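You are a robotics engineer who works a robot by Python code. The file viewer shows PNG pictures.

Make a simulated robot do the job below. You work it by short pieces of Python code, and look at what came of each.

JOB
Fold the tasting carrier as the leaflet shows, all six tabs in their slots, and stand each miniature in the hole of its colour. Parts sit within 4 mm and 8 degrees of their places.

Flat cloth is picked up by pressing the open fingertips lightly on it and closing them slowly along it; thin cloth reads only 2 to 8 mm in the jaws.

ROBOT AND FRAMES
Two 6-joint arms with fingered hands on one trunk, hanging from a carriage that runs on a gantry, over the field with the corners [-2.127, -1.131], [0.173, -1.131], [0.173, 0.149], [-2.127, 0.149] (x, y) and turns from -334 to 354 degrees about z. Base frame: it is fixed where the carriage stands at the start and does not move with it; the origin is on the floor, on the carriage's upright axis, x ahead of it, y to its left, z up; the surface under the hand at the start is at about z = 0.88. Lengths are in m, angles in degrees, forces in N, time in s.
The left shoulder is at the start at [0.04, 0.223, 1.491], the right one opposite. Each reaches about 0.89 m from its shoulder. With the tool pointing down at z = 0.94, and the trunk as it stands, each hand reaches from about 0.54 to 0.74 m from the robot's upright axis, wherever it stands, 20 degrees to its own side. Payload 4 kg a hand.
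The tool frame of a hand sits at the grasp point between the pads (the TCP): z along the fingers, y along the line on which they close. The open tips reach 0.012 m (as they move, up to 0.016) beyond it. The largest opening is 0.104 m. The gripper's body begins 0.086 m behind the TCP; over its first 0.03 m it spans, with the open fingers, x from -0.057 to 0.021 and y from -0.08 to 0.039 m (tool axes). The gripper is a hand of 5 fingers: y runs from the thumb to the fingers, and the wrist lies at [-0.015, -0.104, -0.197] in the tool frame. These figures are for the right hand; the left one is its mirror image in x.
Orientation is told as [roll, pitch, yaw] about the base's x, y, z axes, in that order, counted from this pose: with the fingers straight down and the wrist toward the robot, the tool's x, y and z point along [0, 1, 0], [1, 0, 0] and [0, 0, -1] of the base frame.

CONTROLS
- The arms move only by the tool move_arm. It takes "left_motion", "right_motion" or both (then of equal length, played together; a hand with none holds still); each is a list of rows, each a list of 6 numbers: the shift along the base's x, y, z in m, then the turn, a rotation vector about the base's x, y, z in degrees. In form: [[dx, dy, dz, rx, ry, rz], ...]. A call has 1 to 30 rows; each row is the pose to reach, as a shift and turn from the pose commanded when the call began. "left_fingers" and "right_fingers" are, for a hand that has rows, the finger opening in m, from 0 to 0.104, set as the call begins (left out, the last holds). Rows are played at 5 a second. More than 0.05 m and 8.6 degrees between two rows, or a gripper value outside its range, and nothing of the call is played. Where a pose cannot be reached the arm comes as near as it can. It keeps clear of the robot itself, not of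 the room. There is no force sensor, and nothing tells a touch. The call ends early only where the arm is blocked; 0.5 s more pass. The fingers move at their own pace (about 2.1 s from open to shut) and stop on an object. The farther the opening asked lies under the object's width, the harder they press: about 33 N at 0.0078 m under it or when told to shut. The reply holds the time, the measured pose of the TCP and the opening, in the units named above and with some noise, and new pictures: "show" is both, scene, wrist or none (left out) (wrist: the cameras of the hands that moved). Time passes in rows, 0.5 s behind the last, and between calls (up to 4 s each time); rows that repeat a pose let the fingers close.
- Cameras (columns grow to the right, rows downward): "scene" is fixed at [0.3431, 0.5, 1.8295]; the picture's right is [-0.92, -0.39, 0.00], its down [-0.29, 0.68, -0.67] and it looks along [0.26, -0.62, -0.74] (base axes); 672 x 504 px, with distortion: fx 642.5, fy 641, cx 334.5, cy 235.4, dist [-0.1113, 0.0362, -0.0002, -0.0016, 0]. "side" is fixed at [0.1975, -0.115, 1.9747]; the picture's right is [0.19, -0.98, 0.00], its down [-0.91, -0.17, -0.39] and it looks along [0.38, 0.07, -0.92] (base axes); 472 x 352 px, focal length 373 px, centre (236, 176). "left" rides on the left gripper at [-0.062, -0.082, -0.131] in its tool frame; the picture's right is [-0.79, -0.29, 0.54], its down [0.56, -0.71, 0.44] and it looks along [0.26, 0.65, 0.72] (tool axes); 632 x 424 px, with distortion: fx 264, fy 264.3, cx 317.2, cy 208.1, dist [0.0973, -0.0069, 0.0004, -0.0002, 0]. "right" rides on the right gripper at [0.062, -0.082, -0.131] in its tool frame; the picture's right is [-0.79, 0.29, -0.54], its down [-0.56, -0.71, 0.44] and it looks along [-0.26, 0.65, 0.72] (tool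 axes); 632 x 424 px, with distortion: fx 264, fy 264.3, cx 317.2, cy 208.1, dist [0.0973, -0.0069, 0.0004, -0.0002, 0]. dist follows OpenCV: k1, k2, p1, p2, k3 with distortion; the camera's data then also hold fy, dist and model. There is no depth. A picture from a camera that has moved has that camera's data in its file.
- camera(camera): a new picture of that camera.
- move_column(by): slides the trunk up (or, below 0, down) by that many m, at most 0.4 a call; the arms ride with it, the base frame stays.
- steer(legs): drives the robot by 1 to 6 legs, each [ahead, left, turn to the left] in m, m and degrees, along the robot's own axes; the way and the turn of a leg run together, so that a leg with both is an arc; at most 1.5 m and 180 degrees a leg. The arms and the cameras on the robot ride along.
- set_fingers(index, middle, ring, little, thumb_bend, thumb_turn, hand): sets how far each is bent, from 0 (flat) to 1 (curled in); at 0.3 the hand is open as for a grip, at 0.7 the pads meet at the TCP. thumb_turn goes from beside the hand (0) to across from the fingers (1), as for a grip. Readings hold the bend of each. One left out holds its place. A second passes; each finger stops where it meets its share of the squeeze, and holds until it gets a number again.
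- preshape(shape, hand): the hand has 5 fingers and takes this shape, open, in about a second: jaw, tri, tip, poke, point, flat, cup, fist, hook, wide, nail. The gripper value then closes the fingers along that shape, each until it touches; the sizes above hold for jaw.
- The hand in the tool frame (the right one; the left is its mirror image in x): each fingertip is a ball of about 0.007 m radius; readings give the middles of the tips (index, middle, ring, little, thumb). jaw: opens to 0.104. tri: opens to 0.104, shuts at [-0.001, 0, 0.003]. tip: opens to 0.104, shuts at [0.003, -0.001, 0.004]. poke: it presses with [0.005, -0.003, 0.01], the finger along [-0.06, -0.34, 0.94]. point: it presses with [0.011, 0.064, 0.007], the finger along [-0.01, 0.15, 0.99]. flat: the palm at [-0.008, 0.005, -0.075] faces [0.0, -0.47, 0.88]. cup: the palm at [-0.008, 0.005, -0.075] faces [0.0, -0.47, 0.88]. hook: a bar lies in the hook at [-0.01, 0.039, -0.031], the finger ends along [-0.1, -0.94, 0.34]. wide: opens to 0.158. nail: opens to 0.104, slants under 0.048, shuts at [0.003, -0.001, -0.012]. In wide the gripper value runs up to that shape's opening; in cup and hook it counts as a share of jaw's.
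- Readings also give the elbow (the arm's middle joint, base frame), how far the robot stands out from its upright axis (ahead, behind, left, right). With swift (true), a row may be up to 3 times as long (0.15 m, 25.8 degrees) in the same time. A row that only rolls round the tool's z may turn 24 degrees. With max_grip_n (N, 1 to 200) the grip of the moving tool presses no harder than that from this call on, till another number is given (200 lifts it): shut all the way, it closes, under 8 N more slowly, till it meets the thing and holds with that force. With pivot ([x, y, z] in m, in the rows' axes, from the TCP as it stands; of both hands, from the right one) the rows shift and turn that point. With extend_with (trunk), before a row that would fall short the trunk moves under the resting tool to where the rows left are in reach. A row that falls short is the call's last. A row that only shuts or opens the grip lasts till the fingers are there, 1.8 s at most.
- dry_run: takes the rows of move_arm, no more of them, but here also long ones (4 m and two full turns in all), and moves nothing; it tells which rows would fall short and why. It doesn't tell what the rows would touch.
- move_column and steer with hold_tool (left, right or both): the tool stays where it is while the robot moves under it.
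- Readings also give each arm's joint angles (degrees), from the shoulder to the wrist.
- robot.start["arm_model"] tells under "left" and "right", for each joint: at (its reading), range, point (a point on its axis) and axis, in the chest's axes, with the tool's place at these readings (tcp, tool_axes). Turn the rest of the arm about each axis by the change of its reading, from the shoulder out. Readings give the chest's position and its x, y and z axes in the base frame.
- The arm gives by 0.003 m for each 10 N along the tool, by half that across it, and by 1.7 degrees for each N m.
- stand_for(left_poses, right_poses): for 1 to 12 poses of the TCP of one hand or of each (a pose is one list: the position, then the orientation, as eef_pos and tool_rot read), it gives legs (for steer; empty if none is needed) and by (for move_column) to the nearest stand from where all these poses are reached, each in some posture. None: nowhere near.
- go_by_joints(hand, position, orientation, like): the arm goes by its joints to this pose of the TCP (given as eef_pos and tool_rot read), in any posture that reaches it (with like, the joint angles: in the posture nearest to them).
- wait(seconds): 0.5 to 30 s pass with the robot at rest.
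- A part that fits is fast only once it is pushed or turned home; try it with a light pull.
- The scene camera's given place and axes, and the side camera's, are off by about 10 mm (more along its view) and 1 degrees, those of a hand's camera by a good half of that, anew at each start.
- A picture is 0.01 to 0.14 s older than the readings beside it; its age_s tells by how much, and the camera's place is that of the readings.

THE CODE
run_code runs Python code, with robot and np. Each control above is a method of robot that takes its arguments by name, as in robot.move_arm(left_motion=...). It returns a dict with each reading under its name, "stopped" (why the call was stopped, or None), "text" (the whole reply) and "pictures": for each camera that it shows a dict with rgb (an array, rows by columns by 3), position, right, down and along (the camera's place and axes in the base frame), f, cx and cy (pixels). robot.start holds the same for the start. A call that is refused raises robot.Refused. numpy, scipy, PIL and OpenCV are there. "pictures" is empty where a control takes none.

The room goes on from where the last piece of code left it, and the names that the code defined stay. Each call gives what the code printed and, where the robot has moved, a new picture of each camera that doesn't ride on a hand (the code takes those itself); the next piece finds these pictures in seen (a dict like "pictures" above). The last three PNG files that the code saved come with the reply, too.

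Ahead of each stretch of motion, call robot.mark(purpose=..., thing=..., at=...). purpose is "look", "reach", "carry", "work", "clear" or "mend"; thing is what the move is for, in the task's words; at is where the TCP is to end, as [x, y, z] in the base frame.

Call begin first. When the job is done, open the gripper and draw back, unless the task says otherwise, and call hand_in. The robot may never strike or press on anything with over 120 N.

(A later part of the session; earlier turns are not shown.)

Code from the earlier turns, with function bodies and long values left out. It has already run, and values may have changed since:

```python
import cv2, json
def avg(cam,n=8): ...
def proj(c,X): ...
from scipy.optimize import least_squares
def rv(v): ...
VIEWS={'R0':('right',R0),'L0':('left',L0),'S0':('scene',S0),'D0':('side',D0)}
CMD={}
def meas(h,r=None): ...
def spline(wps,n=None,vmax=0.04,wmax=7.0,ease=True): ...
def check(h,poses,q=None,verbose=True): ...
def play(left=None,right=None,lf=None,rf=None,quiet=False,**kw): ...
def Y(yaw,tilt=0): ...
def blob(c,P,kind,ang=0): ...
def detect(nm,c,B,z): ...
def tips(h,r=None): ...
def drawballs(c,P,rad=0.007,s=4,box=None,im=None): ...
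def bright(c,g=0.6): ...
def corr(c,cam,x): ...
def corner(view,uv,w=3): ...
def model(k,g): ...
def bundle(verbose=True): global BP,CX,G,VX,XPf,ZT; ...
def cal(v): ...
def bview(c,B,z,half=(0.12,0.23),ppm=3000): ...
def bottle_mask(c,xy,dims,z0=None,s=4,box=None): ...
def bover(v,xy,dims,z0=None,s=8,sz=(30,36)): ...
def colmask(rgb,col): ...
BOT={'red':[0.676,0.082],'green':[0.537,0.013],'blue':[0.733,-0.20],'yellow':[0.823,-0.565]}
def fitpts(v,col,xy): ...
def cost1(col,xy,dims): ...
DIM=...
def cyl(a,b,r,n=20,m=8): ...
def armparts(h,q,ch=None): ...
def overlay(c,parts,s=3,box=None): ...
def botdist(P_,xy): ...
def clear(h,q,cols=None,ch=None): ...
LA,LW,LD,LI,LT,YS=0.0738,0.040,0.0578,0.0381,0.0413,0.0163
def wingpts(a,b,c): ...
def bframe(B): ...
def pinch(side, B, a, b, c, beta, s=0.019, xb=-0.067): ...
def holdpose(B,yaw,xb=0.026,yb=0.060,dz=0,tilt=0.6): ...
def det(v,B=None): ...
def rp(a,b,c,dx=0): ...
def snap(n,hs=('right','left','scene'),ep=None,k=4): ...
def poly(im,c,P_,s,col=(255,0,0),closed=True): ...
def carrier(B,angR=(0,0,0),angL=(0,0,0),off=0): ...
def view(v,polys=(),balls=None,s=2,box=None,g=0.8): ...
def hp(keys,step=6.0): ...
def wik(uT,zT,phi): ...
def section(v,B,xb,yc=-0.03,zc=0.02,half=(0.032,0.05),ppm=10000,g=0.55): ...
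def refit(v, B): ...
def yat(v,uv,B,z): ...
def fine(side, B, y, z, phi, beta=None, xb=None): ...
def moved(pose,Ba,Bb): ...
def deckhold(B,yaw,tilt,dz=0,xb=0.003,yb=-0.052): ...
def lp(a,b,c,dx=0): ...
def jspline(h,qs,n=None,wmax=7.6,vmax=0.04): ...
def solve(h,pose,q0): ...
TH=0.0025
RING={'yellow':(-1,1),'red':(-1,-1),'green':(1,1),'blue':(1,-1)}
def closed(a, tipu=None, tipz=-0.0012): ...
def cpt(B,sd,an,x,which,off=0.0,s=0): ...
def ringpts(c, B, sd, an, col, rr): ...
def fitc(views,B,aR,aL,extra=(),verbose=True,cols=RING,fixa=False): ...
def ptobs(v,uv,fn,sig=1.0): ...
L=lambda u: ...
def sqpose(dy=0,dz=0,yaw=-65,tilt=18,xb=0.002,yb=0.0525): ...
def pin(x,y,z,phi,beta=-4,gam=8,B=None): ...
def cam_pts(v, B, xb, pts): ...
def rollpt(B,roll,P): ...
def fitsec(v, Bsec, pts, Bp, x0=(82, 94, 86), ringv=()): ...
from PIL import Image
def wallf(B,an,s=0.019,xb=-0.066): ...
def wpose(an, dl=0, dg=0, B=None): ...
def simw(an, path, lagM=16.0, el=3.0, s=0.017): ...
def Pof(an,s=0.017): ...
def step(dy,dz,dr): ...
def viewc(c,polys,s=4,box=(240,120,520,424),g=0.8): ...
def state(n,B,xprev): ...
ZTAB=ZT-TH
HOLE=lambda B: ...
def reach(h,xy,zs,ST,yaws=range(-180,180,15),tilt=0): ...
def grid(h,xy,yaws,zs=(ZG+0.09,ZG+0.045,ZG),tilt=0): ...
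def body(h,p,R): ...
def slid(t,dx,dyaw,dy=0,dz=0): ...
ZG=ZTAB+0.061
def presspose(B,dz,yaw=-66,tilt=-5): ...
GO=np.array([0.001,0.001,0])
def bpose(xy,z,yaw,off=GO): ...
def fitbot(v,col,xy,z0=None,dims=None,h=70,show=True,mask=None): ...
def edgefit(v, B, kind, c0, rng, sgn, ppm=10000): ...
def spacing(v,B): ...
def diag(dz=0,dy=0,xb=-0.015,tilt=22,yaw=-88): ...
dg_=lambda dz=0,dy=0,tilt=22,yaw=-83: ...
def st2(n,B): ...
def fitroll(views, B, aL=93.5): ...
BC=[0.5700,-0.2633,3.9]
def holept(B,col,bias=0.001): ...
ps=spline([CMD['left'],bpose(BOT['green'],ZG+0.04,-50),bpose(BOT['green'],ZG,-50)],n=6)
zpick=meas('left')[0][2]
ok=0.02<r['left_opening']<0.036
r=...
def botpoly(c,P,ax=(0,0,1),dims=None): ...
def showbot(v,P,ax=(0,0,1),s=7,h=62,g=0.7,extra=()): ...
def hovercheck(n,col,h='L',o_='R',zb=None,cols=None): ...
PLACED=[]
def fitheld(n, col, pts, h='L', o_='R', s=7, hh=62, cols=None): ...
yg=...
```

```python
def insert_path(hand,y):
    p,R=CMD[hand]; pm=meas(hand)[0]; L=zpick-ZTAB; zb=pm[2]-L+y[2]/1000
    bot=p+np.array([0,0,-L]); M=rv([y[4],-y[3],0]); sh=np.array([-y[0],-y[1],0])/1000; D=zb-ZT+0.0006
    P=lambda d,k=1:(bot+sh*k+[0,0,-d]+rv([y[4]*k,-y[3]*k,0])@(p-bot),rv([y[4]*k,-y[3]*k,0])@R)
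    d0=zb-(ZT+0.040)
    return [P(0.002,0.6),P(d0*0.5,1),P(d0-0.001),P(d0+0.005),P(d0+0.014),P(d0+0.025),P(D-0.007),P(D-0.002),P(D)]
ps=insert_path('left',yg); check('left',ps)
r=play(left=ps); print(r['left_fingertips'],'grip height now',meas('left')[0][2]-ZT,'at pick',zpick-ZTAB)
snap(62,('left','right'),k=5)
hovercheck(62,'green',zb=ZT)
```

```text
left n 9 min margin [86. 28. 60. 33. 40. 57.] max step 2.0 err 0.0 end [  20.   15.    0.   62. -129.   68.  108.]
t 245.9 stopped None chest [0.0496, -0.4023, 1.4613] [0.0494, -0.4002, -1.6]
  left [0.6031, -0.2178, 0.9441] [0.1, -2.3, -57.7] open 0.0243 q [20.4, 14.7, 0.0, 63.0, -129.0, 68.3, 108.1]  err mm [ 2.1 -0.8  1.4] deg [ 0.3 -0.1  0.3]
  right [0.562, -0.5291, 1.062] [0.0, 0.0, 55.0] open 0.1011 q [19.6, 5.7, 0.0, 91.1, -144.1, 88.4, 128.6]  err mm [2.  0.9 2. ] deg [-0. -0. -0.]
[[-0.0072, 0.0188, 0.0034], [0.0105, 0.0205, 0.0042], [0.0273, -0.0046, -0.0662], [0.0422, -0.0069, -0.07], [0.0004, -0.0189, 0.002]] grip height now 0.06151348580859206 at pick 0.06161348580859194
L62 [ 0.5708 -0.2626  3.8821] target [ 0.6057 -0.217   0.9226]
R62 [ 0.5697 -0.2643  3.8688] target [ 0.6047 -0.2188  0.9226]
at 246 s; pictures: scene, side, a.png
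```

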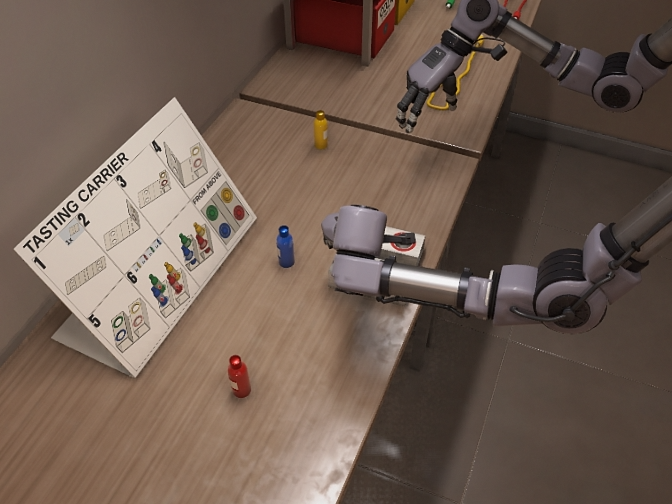

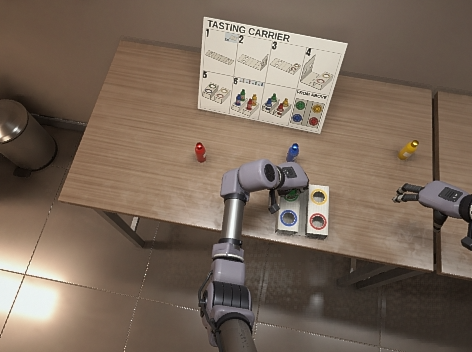

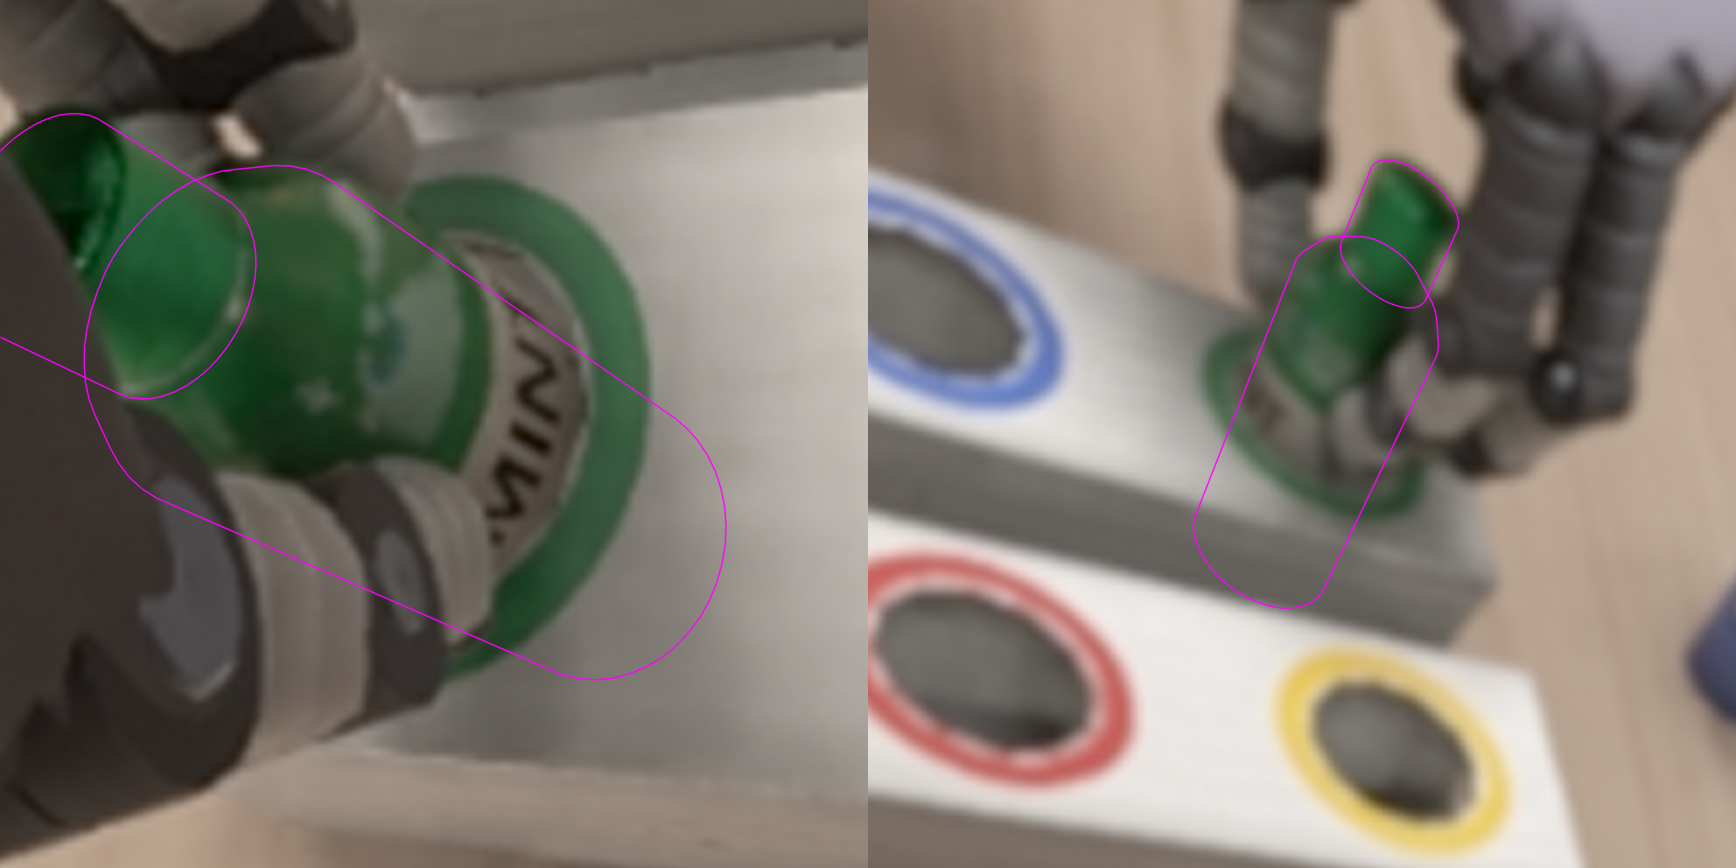

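```python
p0,R0g=CMD['left']; ZG=ZTAB+0.063
rel=[(p0+[0,0,z],R0g) for z in (0,0,0.004,0.018,0.04)]
for yw in (-10,-5,0,5):
    TP=spline([rel[-1],(p0+[0.008,0.03,0.066],Y(-54)),(np.array([0.655,-0.04,1.018]),Y(yw*0.6-22)),bpose(BOT['red'],ZG+0.058,yw)],n=13)
    Q=check('left',rel+TP+[bpose(BOT['red'],ZG+z,yw) for z in (0.04,0.02,0)])
print(Q[::3].round(0))
Hr=holept(BC,'red'); Hb=holept(BC,'blue'); zh=Hr[2]+0.063+0.011
CP=spline([bpose(BOT['red'],ZG,0),bpose(BOT['red'],ZG+0.025,0),bpose([0.62,-0.03],1.008,-22),bpose([0.54,-0.17],1.012,-52),bpose(Hr+[-0.002,0.03,0],1.008,-67),bpose(Hr,zh,-70)],n=17)
Q=check('left',CP+[bpose(Hr,ZT+0.063,-70)],Q[-1]); print(Q[::3].round(0))
for yw in (-40,-35,-30,-25):
    TP=spline([bpose(Hr,ZT+0.063,-70),bpose(Hr,ZT+0.11,-70),bpose([0.63,-0.26],1.025,-52),bpose(BOT['blue'],ZG+0.06,yw),bpose(BOT['blue'],ZG,yw)],n=16)
    Q2=check('left',TP,Q[-1])
    CP2=spline([bpose(BOT['blue'],ZG,yw),bpose(BOT['blue'],ZG+0.03,yw),bpose([0.675,-0.165],1.008,yw-10),bpose([0.575,-0.155],1.012,-62),bpose(Hb,zh,-75),bpose(Hb,ZT+0.063,-75)],n=16)
    check('left',CP2,Q2[-1])
```

```text
left n 21 min margin [86. 28. 12. 34. 39. 38.] max step 10.9 err 0.0 end [  43.   31.    0.   14. -118.   41.  114.]
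left n 21 min margin [86. 28. 19. 34. 39. 31.] max step 8.5 err 0.0 end [  40.   31.    0.   21. -122.   40.  125.]
left n 21 min margin [86. 28. 24. 31. 39. 22.] max step 7.4 err 0.0 end [  37.   31.    0.   26. -128.   39.  136.]
left n 21 min margin [86. 28. 29. 26. 39. 14.] max step 6.7 err 0.0 end [  36.   31.    0.   31. -134.   39.  147.]
[[  20.   15.    0.   62. -129.   68.  108.]
 [  20.   15.    0.   66. -129.   71.  110.]
 [  22.   19.    0.   73. -130.   76.  119.]
 [  22.   26.    0.   71. -129.   68.  133.]
 [  24.   31.    0.   66. -131.   61.  145.]
 [  29.   34.    0.   54. -136.   54.  155.]
 [  33.   34.    0.   43. -137.   47.  156.]]
left n 18 min margin [75. 16. 29. 24. 29. 28.] max step 9.3 err 0.0 end [  13.    5.    0.   77. -140.   78.  107.]
[[  36.   32.    0.   31. -130.   42.  140.]
 [  25.   35.    0.   55. -127.   55.  143.]
 [  15.   35.    0.   74. -125.   62.  141.]
 [   9.   31.    0.   86. -123.   69.  133.]
 [  11.   21.    0.   90. -129.   79.  124.]
 [  14.    7.    0.   87. -139.   86.  114.]]
left n 16 min margin [79. 16.  3. 23. 30. 46.] max step 11.4 err 0.0 end [  54.   10.    0.    5. -131.   42.  103.]
left n 16 min margin [79. 27. 15. 26. 29. 56.] max step 10.3 err 0.0 end [  13.   16.    0.   74. -128.   81.   99.]
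left n 16 min margin [79. 16. 17. 21. 30. 44.] max step 8.4 err 0.0 end [  47.   10.    0.   19. -137.   44.  116.]
left n 16 min margin [79. 27. 23. 23. 29. 48.] max step 8.0 err 0.0 end [  13.   16.    0.   74. -128.   81.   99.]
left n 16 min margin [79. 16. 24. 17. 30. 37.] max step 7.1 err 0.0 end [  44.   10.    0.   26. -141.   44.  125.]
left n 16 min margin [79. 27. 28. 19. 29. 41.] max step 8.2 err 0.0 end [  13.   16.    0.   74. -128.   81.   99.]
left n 16 min margin [79. 16. 29. 13. 30. 29.] max step 6.6 err 0.0 end [  42.    9.    0.   31. -146.   44.  134.]
left n 16 min margin [79. 27. 33. 15. 29. 33.] max step 8.5 err 0.0 end [  13.   16.    0.   74. -128.   81.   99.]
at 246 s; pictures: none, as the robot has not moved
```

```python
robot.mark(purpose='clear',thing='green miniature',at=rel[-1][0].round(4).tolist())
play(left=rel,lf=0.054,quiet=True); PLACED=['green']
TP=spline([rel[-1],(p0+[0.008,0.03,0.066],Y(-54)),(np.array([0.655,-0.04,1.018]),Y(-24)),bpose(BOT['red'],ZG+0.056,-3)],n=13)
print([np.round(p[0]-p0,3).tolist() for p in TP[:4]])
robot.mark(purpose='reach',thing='red miniature',at=bpose(BOT['red'],ZG,-3)[0].round(4).tolist())
play(left=TP)
snap(63,('left','scene','right'),k=5); VIEWS['D63']=('side',avg('side',6))
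g1,im1=fitbot('L63','red',BOT['red']); print(g1,BOT['red'], 'in tool',CMD['left'][1].T@(np.r_[g1,0]-np.r_[meas('left')[0][:2],0])*1000)
Image.fromarray(im1).save('b.png')
free=lambda:{c:RING[c] for c in RING if c not in PLACED}
ims=[]
for v in ('D63','S63','R63'):
    x=fitc([v],BC,93,93.9,cols=free(),extra=[lambda y:(y[3]-93)/0.5],verbose=False); print(v,x)
    T=holept(x[:3],'green'); T[2]=ZT; ims.append(cv2.resize(showbot(v,T,s=14 if v[0]!='R' else 10,h=36 if v[0]!='R' else 50),(600,600)))
Image.fromarray(np.hstack(ims)).save('a.png')
```

```text
[[0.002, 0.008, 0.049], [0.006, 0.025, 0.064], [0.013, 0.049, 0.069], [0.021, 0.073, 0.071]]
t 252.4 stopped None chest [0.0496, -0.4023, 1.4613] [0.0494, -0.4002, -1.6]
  left [0.6855, 0.0729, 0.9984] [0.1, 0.2, -2.7] open 0.0527 q [33.9, 34.9, 0.0, 41.6, -131.0, 50.1, 144.7]  err mm [ 0.1 -1.  -0.7] deg [0.1 0.2 0.3]
  right [0.562, -0.529, 1.062] [0.0, 0.0, 55.0] open 0.1011 q [19.6, 5.7, 0.0, 91.1, -144.1, 88.4, 128.6]  err mm [2. 1. 2.] deg [-0. -0. -0.]
[0.6862 0.0773] [0.6864 0.0749] in tool [4.3823 0.4807 0.    ]
D63 [ 0.5694 -0.263   3.9278 92.9978 93.7652  0.0245]
S63 [ 0.5696 -0.2625  3.8898 93.0008 93.9694  0.0247]
R63 [ 0.5695 -0.2642  3.725  93.0053 94.1188  0.0243]
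at 252 s; pictures: scene, side, b.png, a.png
```

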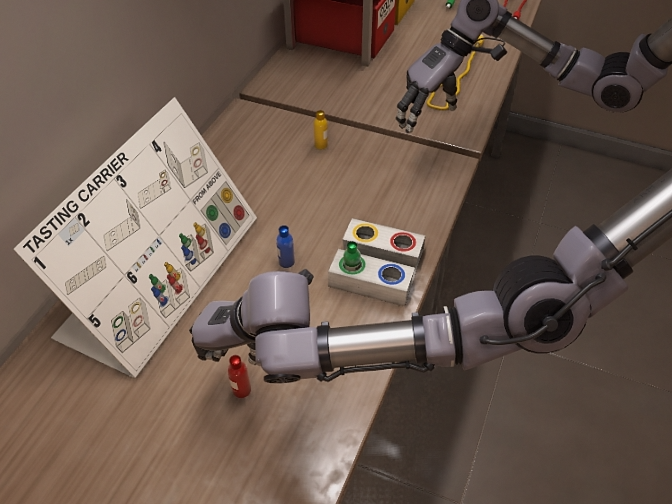

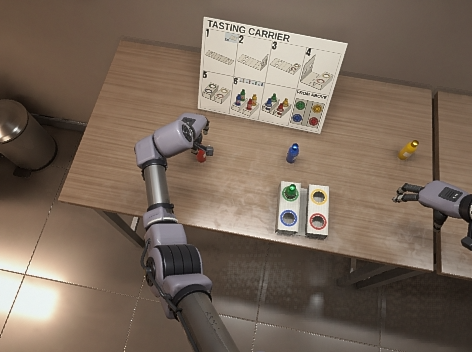

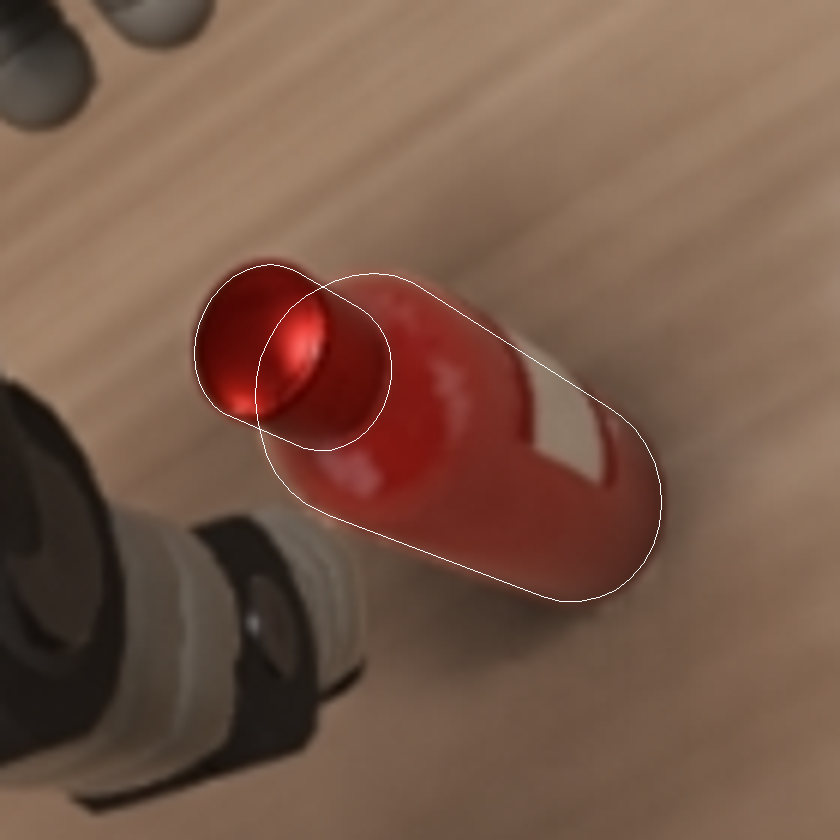

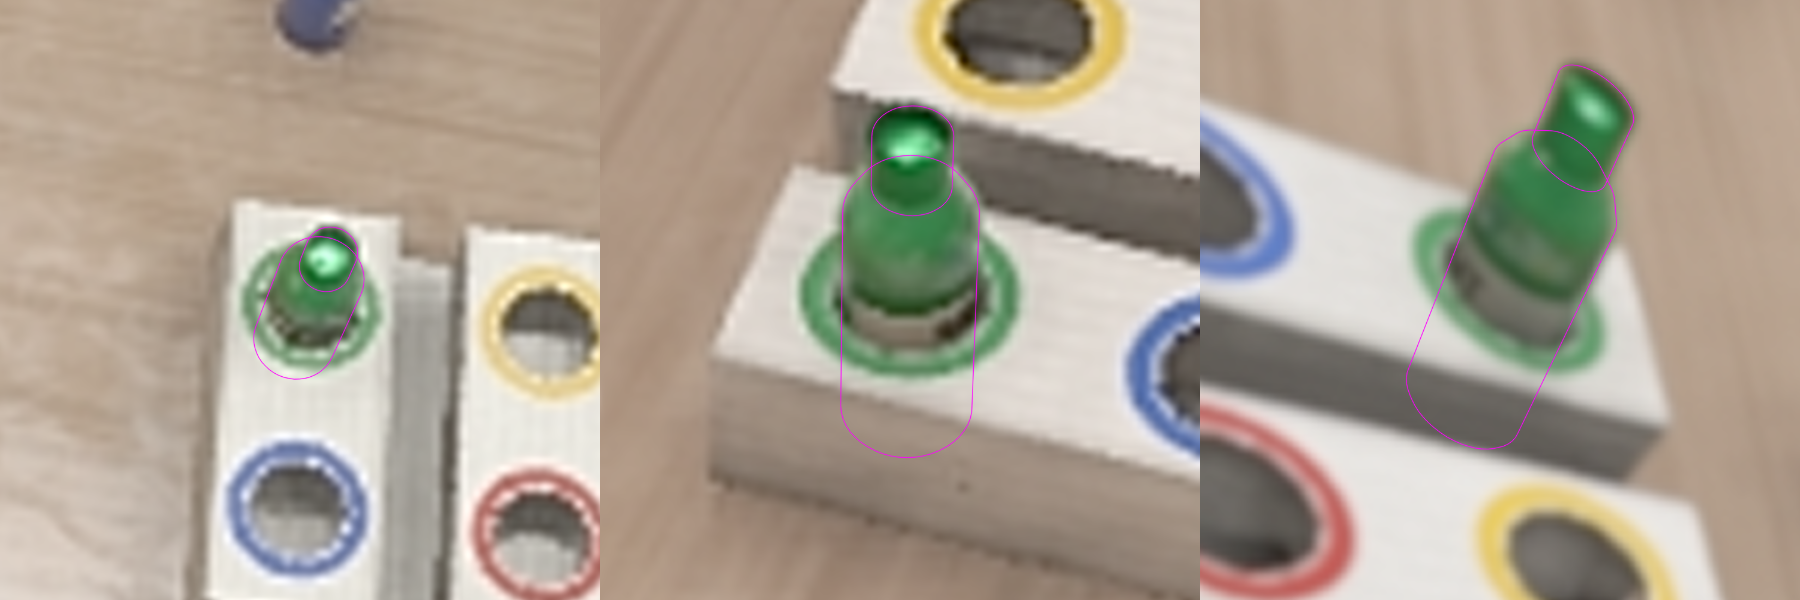

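```python
BOT['red']=np.array([0.6865,0.0772]); GO[:]=[0.0015,0.001,0]
ps=spline([CMD['left'],bpose(BOT['red'],ZG+0.04,-3),bpose(BOT['red'],ZG,-3)],n=6)
play(left=ps,quiet=True); print('err',((meas('left')[0]-CMD['left'][0])*1000).round(1))
r=play(left=[CMD['left']],lf=0.015,max_grip_n=18); print(r['left_bend'],r['left_fingertips'])
zpick=meas('left')[0][2]; ok=0.02<r['left_opening']<0.036
if ok:
    Hr=holept(BC,'red'); zh=Hr[2]+0.063+0.011
    CP=spline([CMD['left'],bpose(BOT['red'],ZG+0.025,-3),bpose([0.62,-0.03],1.008,-24),bpose([0.538,-0.17],1.014,-52),bpose(Hr+[-0.003,0.03,0],1.010,-67),bpose(Hr,zh,-70)],n=18)
    check('left',CP); gp_=holept(BC,'green'); print('gap to green',min(np.linalg.norm(p[0][:2]-gp_[:2]) for p in CP))
    robot.mark(purpose='carry',thing='red miniature',at=bpose(Hr,ZT+0.063,-70)[0].round(4).tolist())
    r=play(left=CP); print(r['left_fingertips'])
    snap(64,('left','right'),k=5); VIEWS['D64']=('side',avg('side',4))
    hovercheck(64,'red')
    Image.fromarray(view('R64',(),s=5,box=(120,0,330,180))).save('c.png')
```

```text
err [0.6 0.4 1. ]
t 255.5 stopped None chest [0.0496, -0.4023, 1.4613] [0.0494, -0.4002, -1.6]
  left [0.6856, 0.0762, 0.9436] [0.1, 0.2, -2.7] open 0.0245 q [38.8, 31.3, 0.0, 23.2, -124.9, 39.9, 130.1]  err mm [0.2 0.4 0.5] deg [0.1 0.2 0.3]
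  right [0.5621, -0.5291, 1.062] [0.0, 0.0, 55.0] open 0.1011 q [19.6, 5.7, 0.0, 91.1, -144.1, 88.4, 128.6]  err mm [2.1 0.9 2. ] deg [-0. -0. -0.]
[0.61, 0.61, 0.98, 0.99, 0.6, 1.0] [[-0.0076, 0.0194, 0.0042], [0.01, 0.0186, 0.0044], [0.0255, -0.0067, -0.06], [0.0423, -0.0088, -0.0664], [0.0003, -0.0198, 0.0021]]
left n 18 min margin [75. 17. 26. 24. 29. 31.] max step 9.2 err 0.0 end [  14.    6.    0.   86. -140.   85.  113.]
gap to green 0.0726418205510595
t 259.6 stopped None chest [0.0497, -0.4022, 1.4613] [0.0494, -0.4002, -1.6]
  left [0.5342, -0.3113, 0.9964] [0.3, -0.1, -70.1] open 0.0238 q [14.0, 5.6, 0.0, 85.5, -140.2, 84.9, 112.7]  err mm [ 0.8 -2.  -0.2] deg [ 0.  -0.3 -0.1]
  right [0.5621, -0.5288, 1.0621] [0.0, -0.1, 55.0] open 0.1011 q [19.6, 5.7, 0.0, 91.1, -144.1, 88.4, 128.6]  err mm [2.1 1.2 2.1] deg [ 0.1 -0.1 -0. ]
[[-0.0076, 0.0194, 0.0042], [0.0102, 0.0178, 0.0041], [0.0269, -0.0051, -0.0659], [0.0435, -0.0072, -0.0697], [-0.0012, -0.0197, 0.0032]]
L64 [ 0.5695 -0.2637  3.903 ] target [ 0.5347 -0.3101  0.9226]
R64 [ 0.5695 -0.2639  3.8796] target [ 0.5346 -0.3102  0.9226]
at 260 s; pictures: scene, side, a.png, c.png
```

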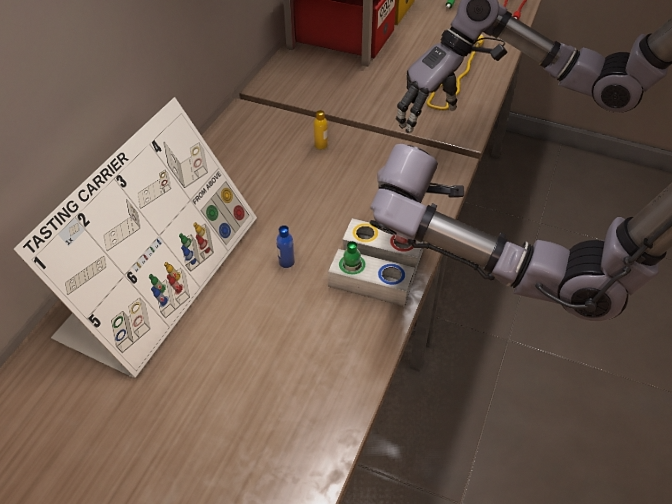

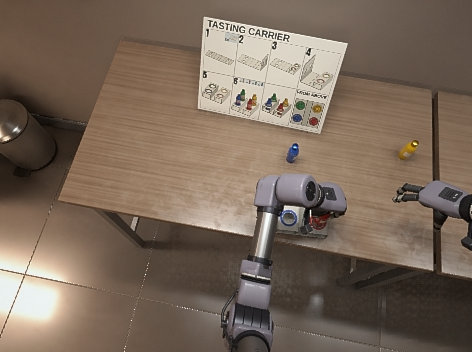

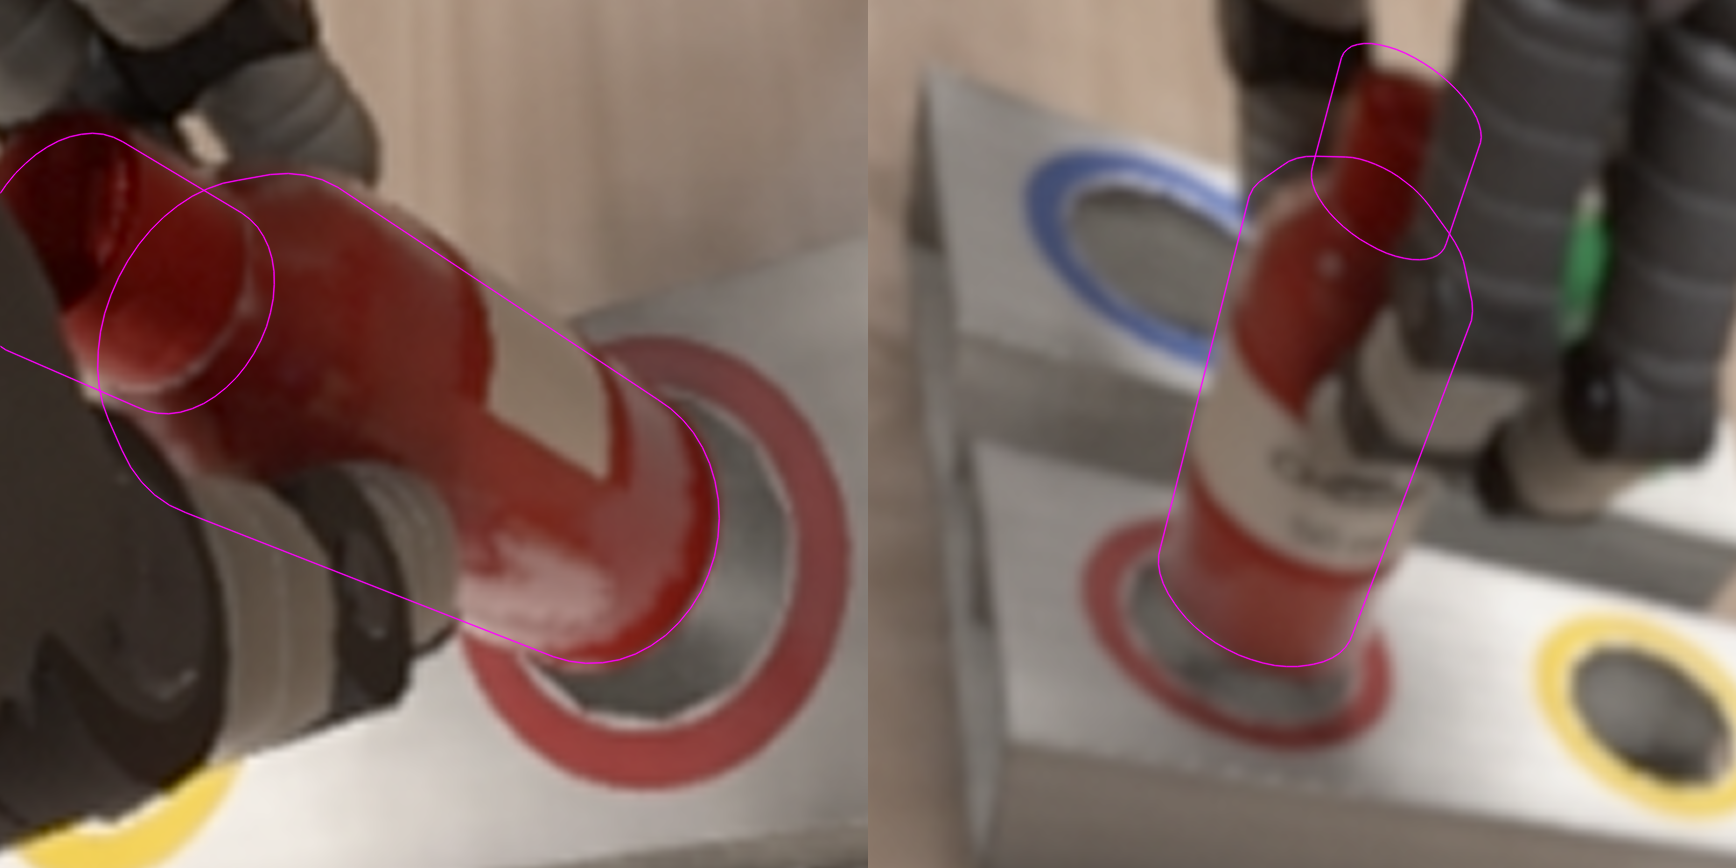

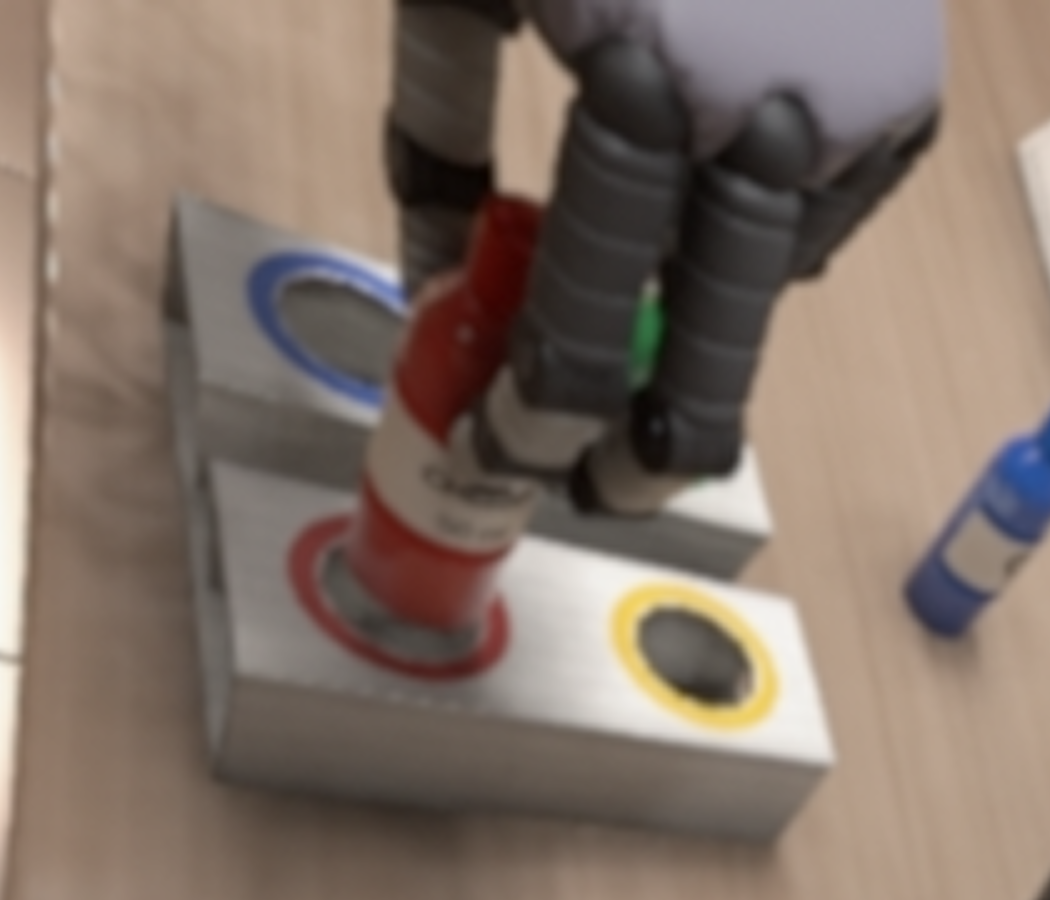

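```python
yr=fitheld(64,'red',[([(380,195),(440,237),(490,280),(575,335),(650,387),(700,450),(714,520),(690,610),(640,655),(590,668),(540,660),(470,630)],[(80,115),(130,135),(195,175)]),
                     ([(1243,260),(1215,380),(1190,460),(1165,545),(1200,635),(1260,665),(1310,672),(1350,655),(1385,595),(1425,510)],[(1355,85),(1335,160),(1400,68)])])
import shutil; shutil.copy('a.png','b.png')
if np.abs(yr[:2]).max()<3.5 and np.abs(yr[3:]).max()<4:
    ps=insert_path('left',yr); check('left',ps)
    r=play(left=ps); print(r['left_fingertips'],'grip height now',meas('left')[0][2]-ZT,'at pick',zpick-ZTAB)
    snap(65,('left','right'),k=5)
    hovercheck(65,'red',zb=ZT)
```

```text
bottom offset mm [ 0.7 -0.  -1. ] tilt x,y deg [ 0.6 -1.7] rms 1.37
left n 9 min margin [78. 17. 59. 25. 31. 60.] max step 1.8 err 0.0 end [  12.    6.    0.   78. -137.   77.  106.]
t 261.6 stopped None chest [0.0496, -0.4023, 1.4613] [0.0494, -0.4002, -1.6]
  left [0.5318, -0.3081, 0.9458] [0.1, -1.7, -70.0] open 0.0237 q [12.1, 5.8, 0.0, 77.9, -137.5, 77.2, 106.3]  err mm [-0.2 -0.7 -0.8] deg [ 0.1 -0.1  0. ]
  right [0.5621, -0.529, 1.062] [0.0, 0.0, 55.0] open 0.1011 q [19.6, 5.7, 0.0, 91.1, -144.1, 88.4, 128.6]  err mm [2.1 1.  2. ] deg [-0. -0. -0.]
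[[-0.0076, 0.0194, 0.0042], [0.0102, 0.0178, 0.0041], [0.0269, -0.0051, -0.0659], [0.0435, -0.0072, -0.0697], [-0.0007, -0.0204, 0.0033]] grip height now 0.06321348580859198 at pick 0.06351348580859195
L65 [ 0.5696 -0.2649  3.9   ] target [ 0.5348 -0.3113  0.9226]
R65 [ 0.5695 -0.2645  3.9   ] target [ 0.5346 -0.3109  0.9226]
at 262 s; pictures: scene, side, b.png, a.png
```

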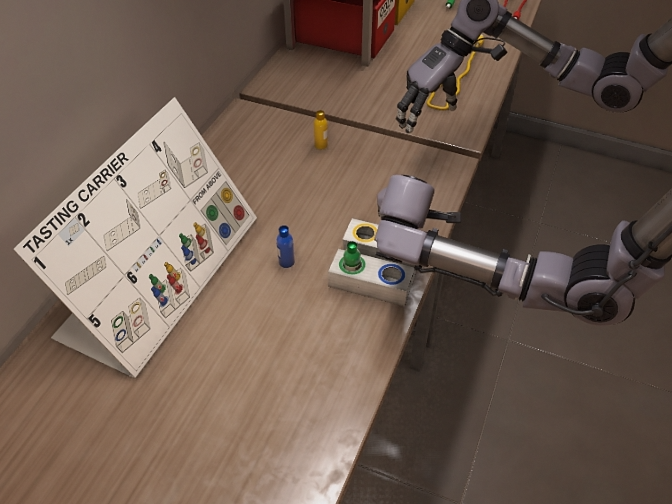

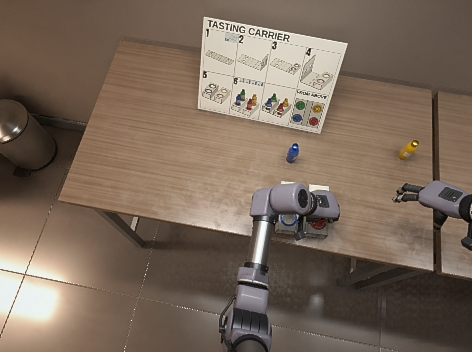

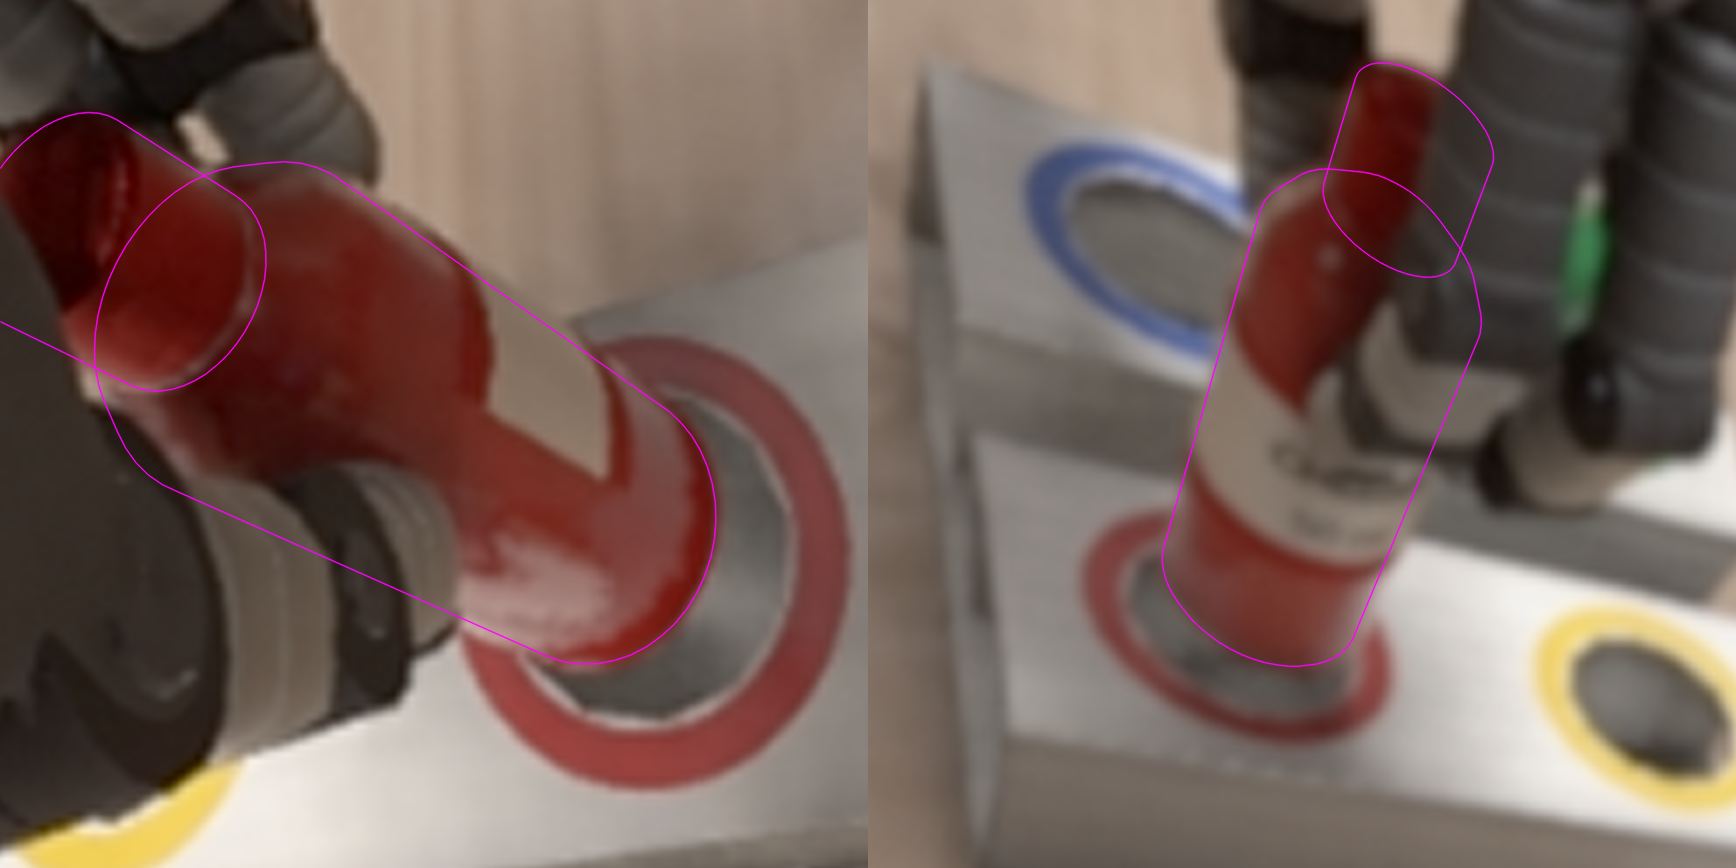

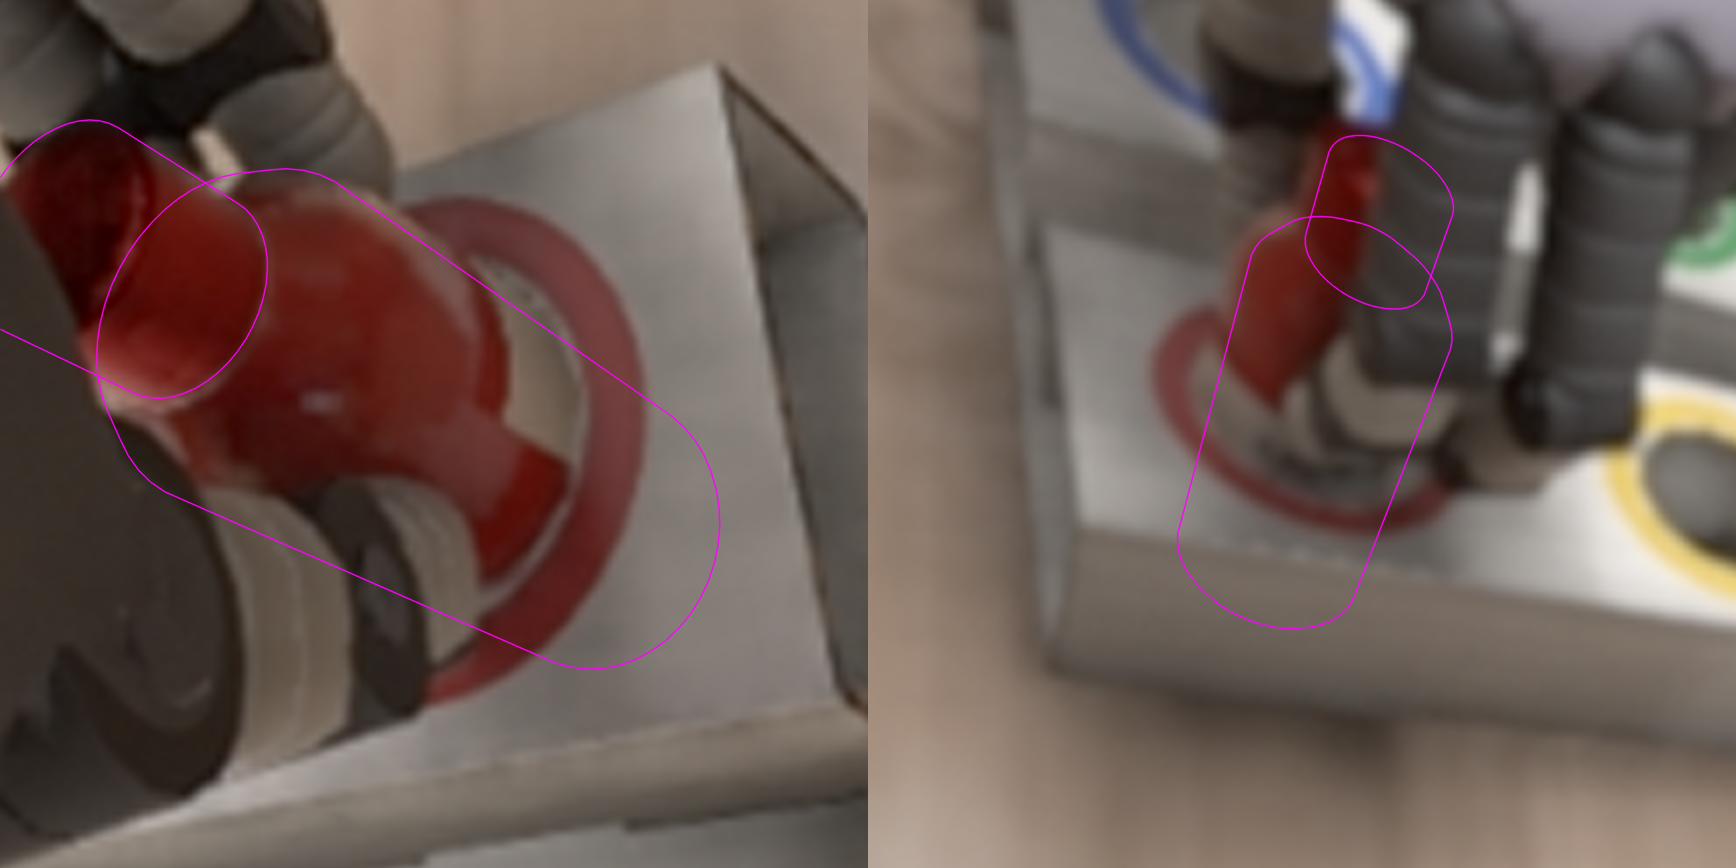

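```python
p0,R0g=CMD['left']
rel=[(p0+[0,0,z],R0g) for z in (-0.001,-0.001,0.003,0.018,0.04)]
robot.mark(purpose='clear',thing='red miniature',at=rel[-1][0].round(4).tolist())
play(left=rel,lf=0.054,quiet=True); PLACED=['green','red']
BOT['blue']=np.array([0.7390,-0.2090])
TP=spline([rel[-1],(p0+[0.022,0.008,0.067],Y(-66)),(np.array([0.66,-0.25,1.02]),Y(-46)),bpose(BOT['blue'],ZG+0.056,-32)],n=10)
check('left',TP+[bpose(BOT['blue'],ZG,-32)]); print([np.round(p[0]-p0,3).tolist() for p in TP[:4]])
robot.mark(purpose='reach',thing='blue miniature',at=bpose(BOT['blue'],ZG,-32)[0].round(4).tolist())
play(left=TP)
snap(66,('left','scene','right'),k=5); VIEWS['D66']=('side',avg('side',6))
g1,im1=fitbot('L66','blue',BOT['blue']); print(g1,BOT['blue'], 'in tool',CMD['left'][1].T@(np.r_[g1,0]-np.r_[meas('left')[0][:2],0])*1000)
Image.fromarray(im1).save('b.png')
ims=[]
for v in ('D66','S66','R66','L66'):
    try:
        x=fitc([v],BC,93,93.9,cols=free(),fixa=True,extra=[lambda y:(y[2]-BC[2])/0.3],verbose=False); print(v,x)
    except Exception as e: print(v,e); x=np.array(BC)
    T=holept(x[:3],'red'); T[2]=ZT; ims.append(cv2.resize(showbot(v,T,s=14 if v[0] in 'DS' else 10,h=36 if v[0] in 'DS' else 50),(450,450)))
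Image.fromarray(np.hstack(ims)).save('a.png')
```

```text
left n 11 min margin [80. 18. 20. 19. 30. 40.] max step 19.5 err 0.0 end [  46.   10.    0.   22. -139.   44.  121.]
[[0.006, 0.002, 0.05], [0.021, 0.008, 0.067], [0.045, 0.018, 0.07], [0.072, 0.03, 0.072]]
t 265.6 stopped None chest [0.0495, -0.4023, 1.4613] [0.0494, -0.4002, -1.6]
  left [0.7395, -0.212, 1.0004] [0.0, 0.0, -32.0] open 0.0534 q [41.8, 10.6, 0.0, 42.1, -145.7, 56.6, 132.7]  err mm [ 2.1 -2.3  1.3] deg [ 0.  0. -0.]
  right [0.5619, -0.529, 1.0619] [0.0, 0.0, 55.0] open 0.1011 q [19.6, 5.7, 0.0, 91.1, -144.1, 88.4, 128.6]  err mm [1.9 1.  1.9] deg [-0. -0. -0.]
[ 0.7383 -0.2077] [ 0.739 -0.209] in tool [ 2.9756 -3.267   0.    ]
D66 [ 0.5693 -0.263   3.894  93.     93.9     0.0245]
S66 [ 0.5699 -0.2628  3.8994 93.     93.9     0.0244]
R66 [ 0.5688 -0.2648  3.8212 93.     93.9     0.0242]
L66 [ 0.5688 -0.2619  3.9    93.     93.9     0.0249]
at 266 s; pictures: scene, side, b.png, a.png
```

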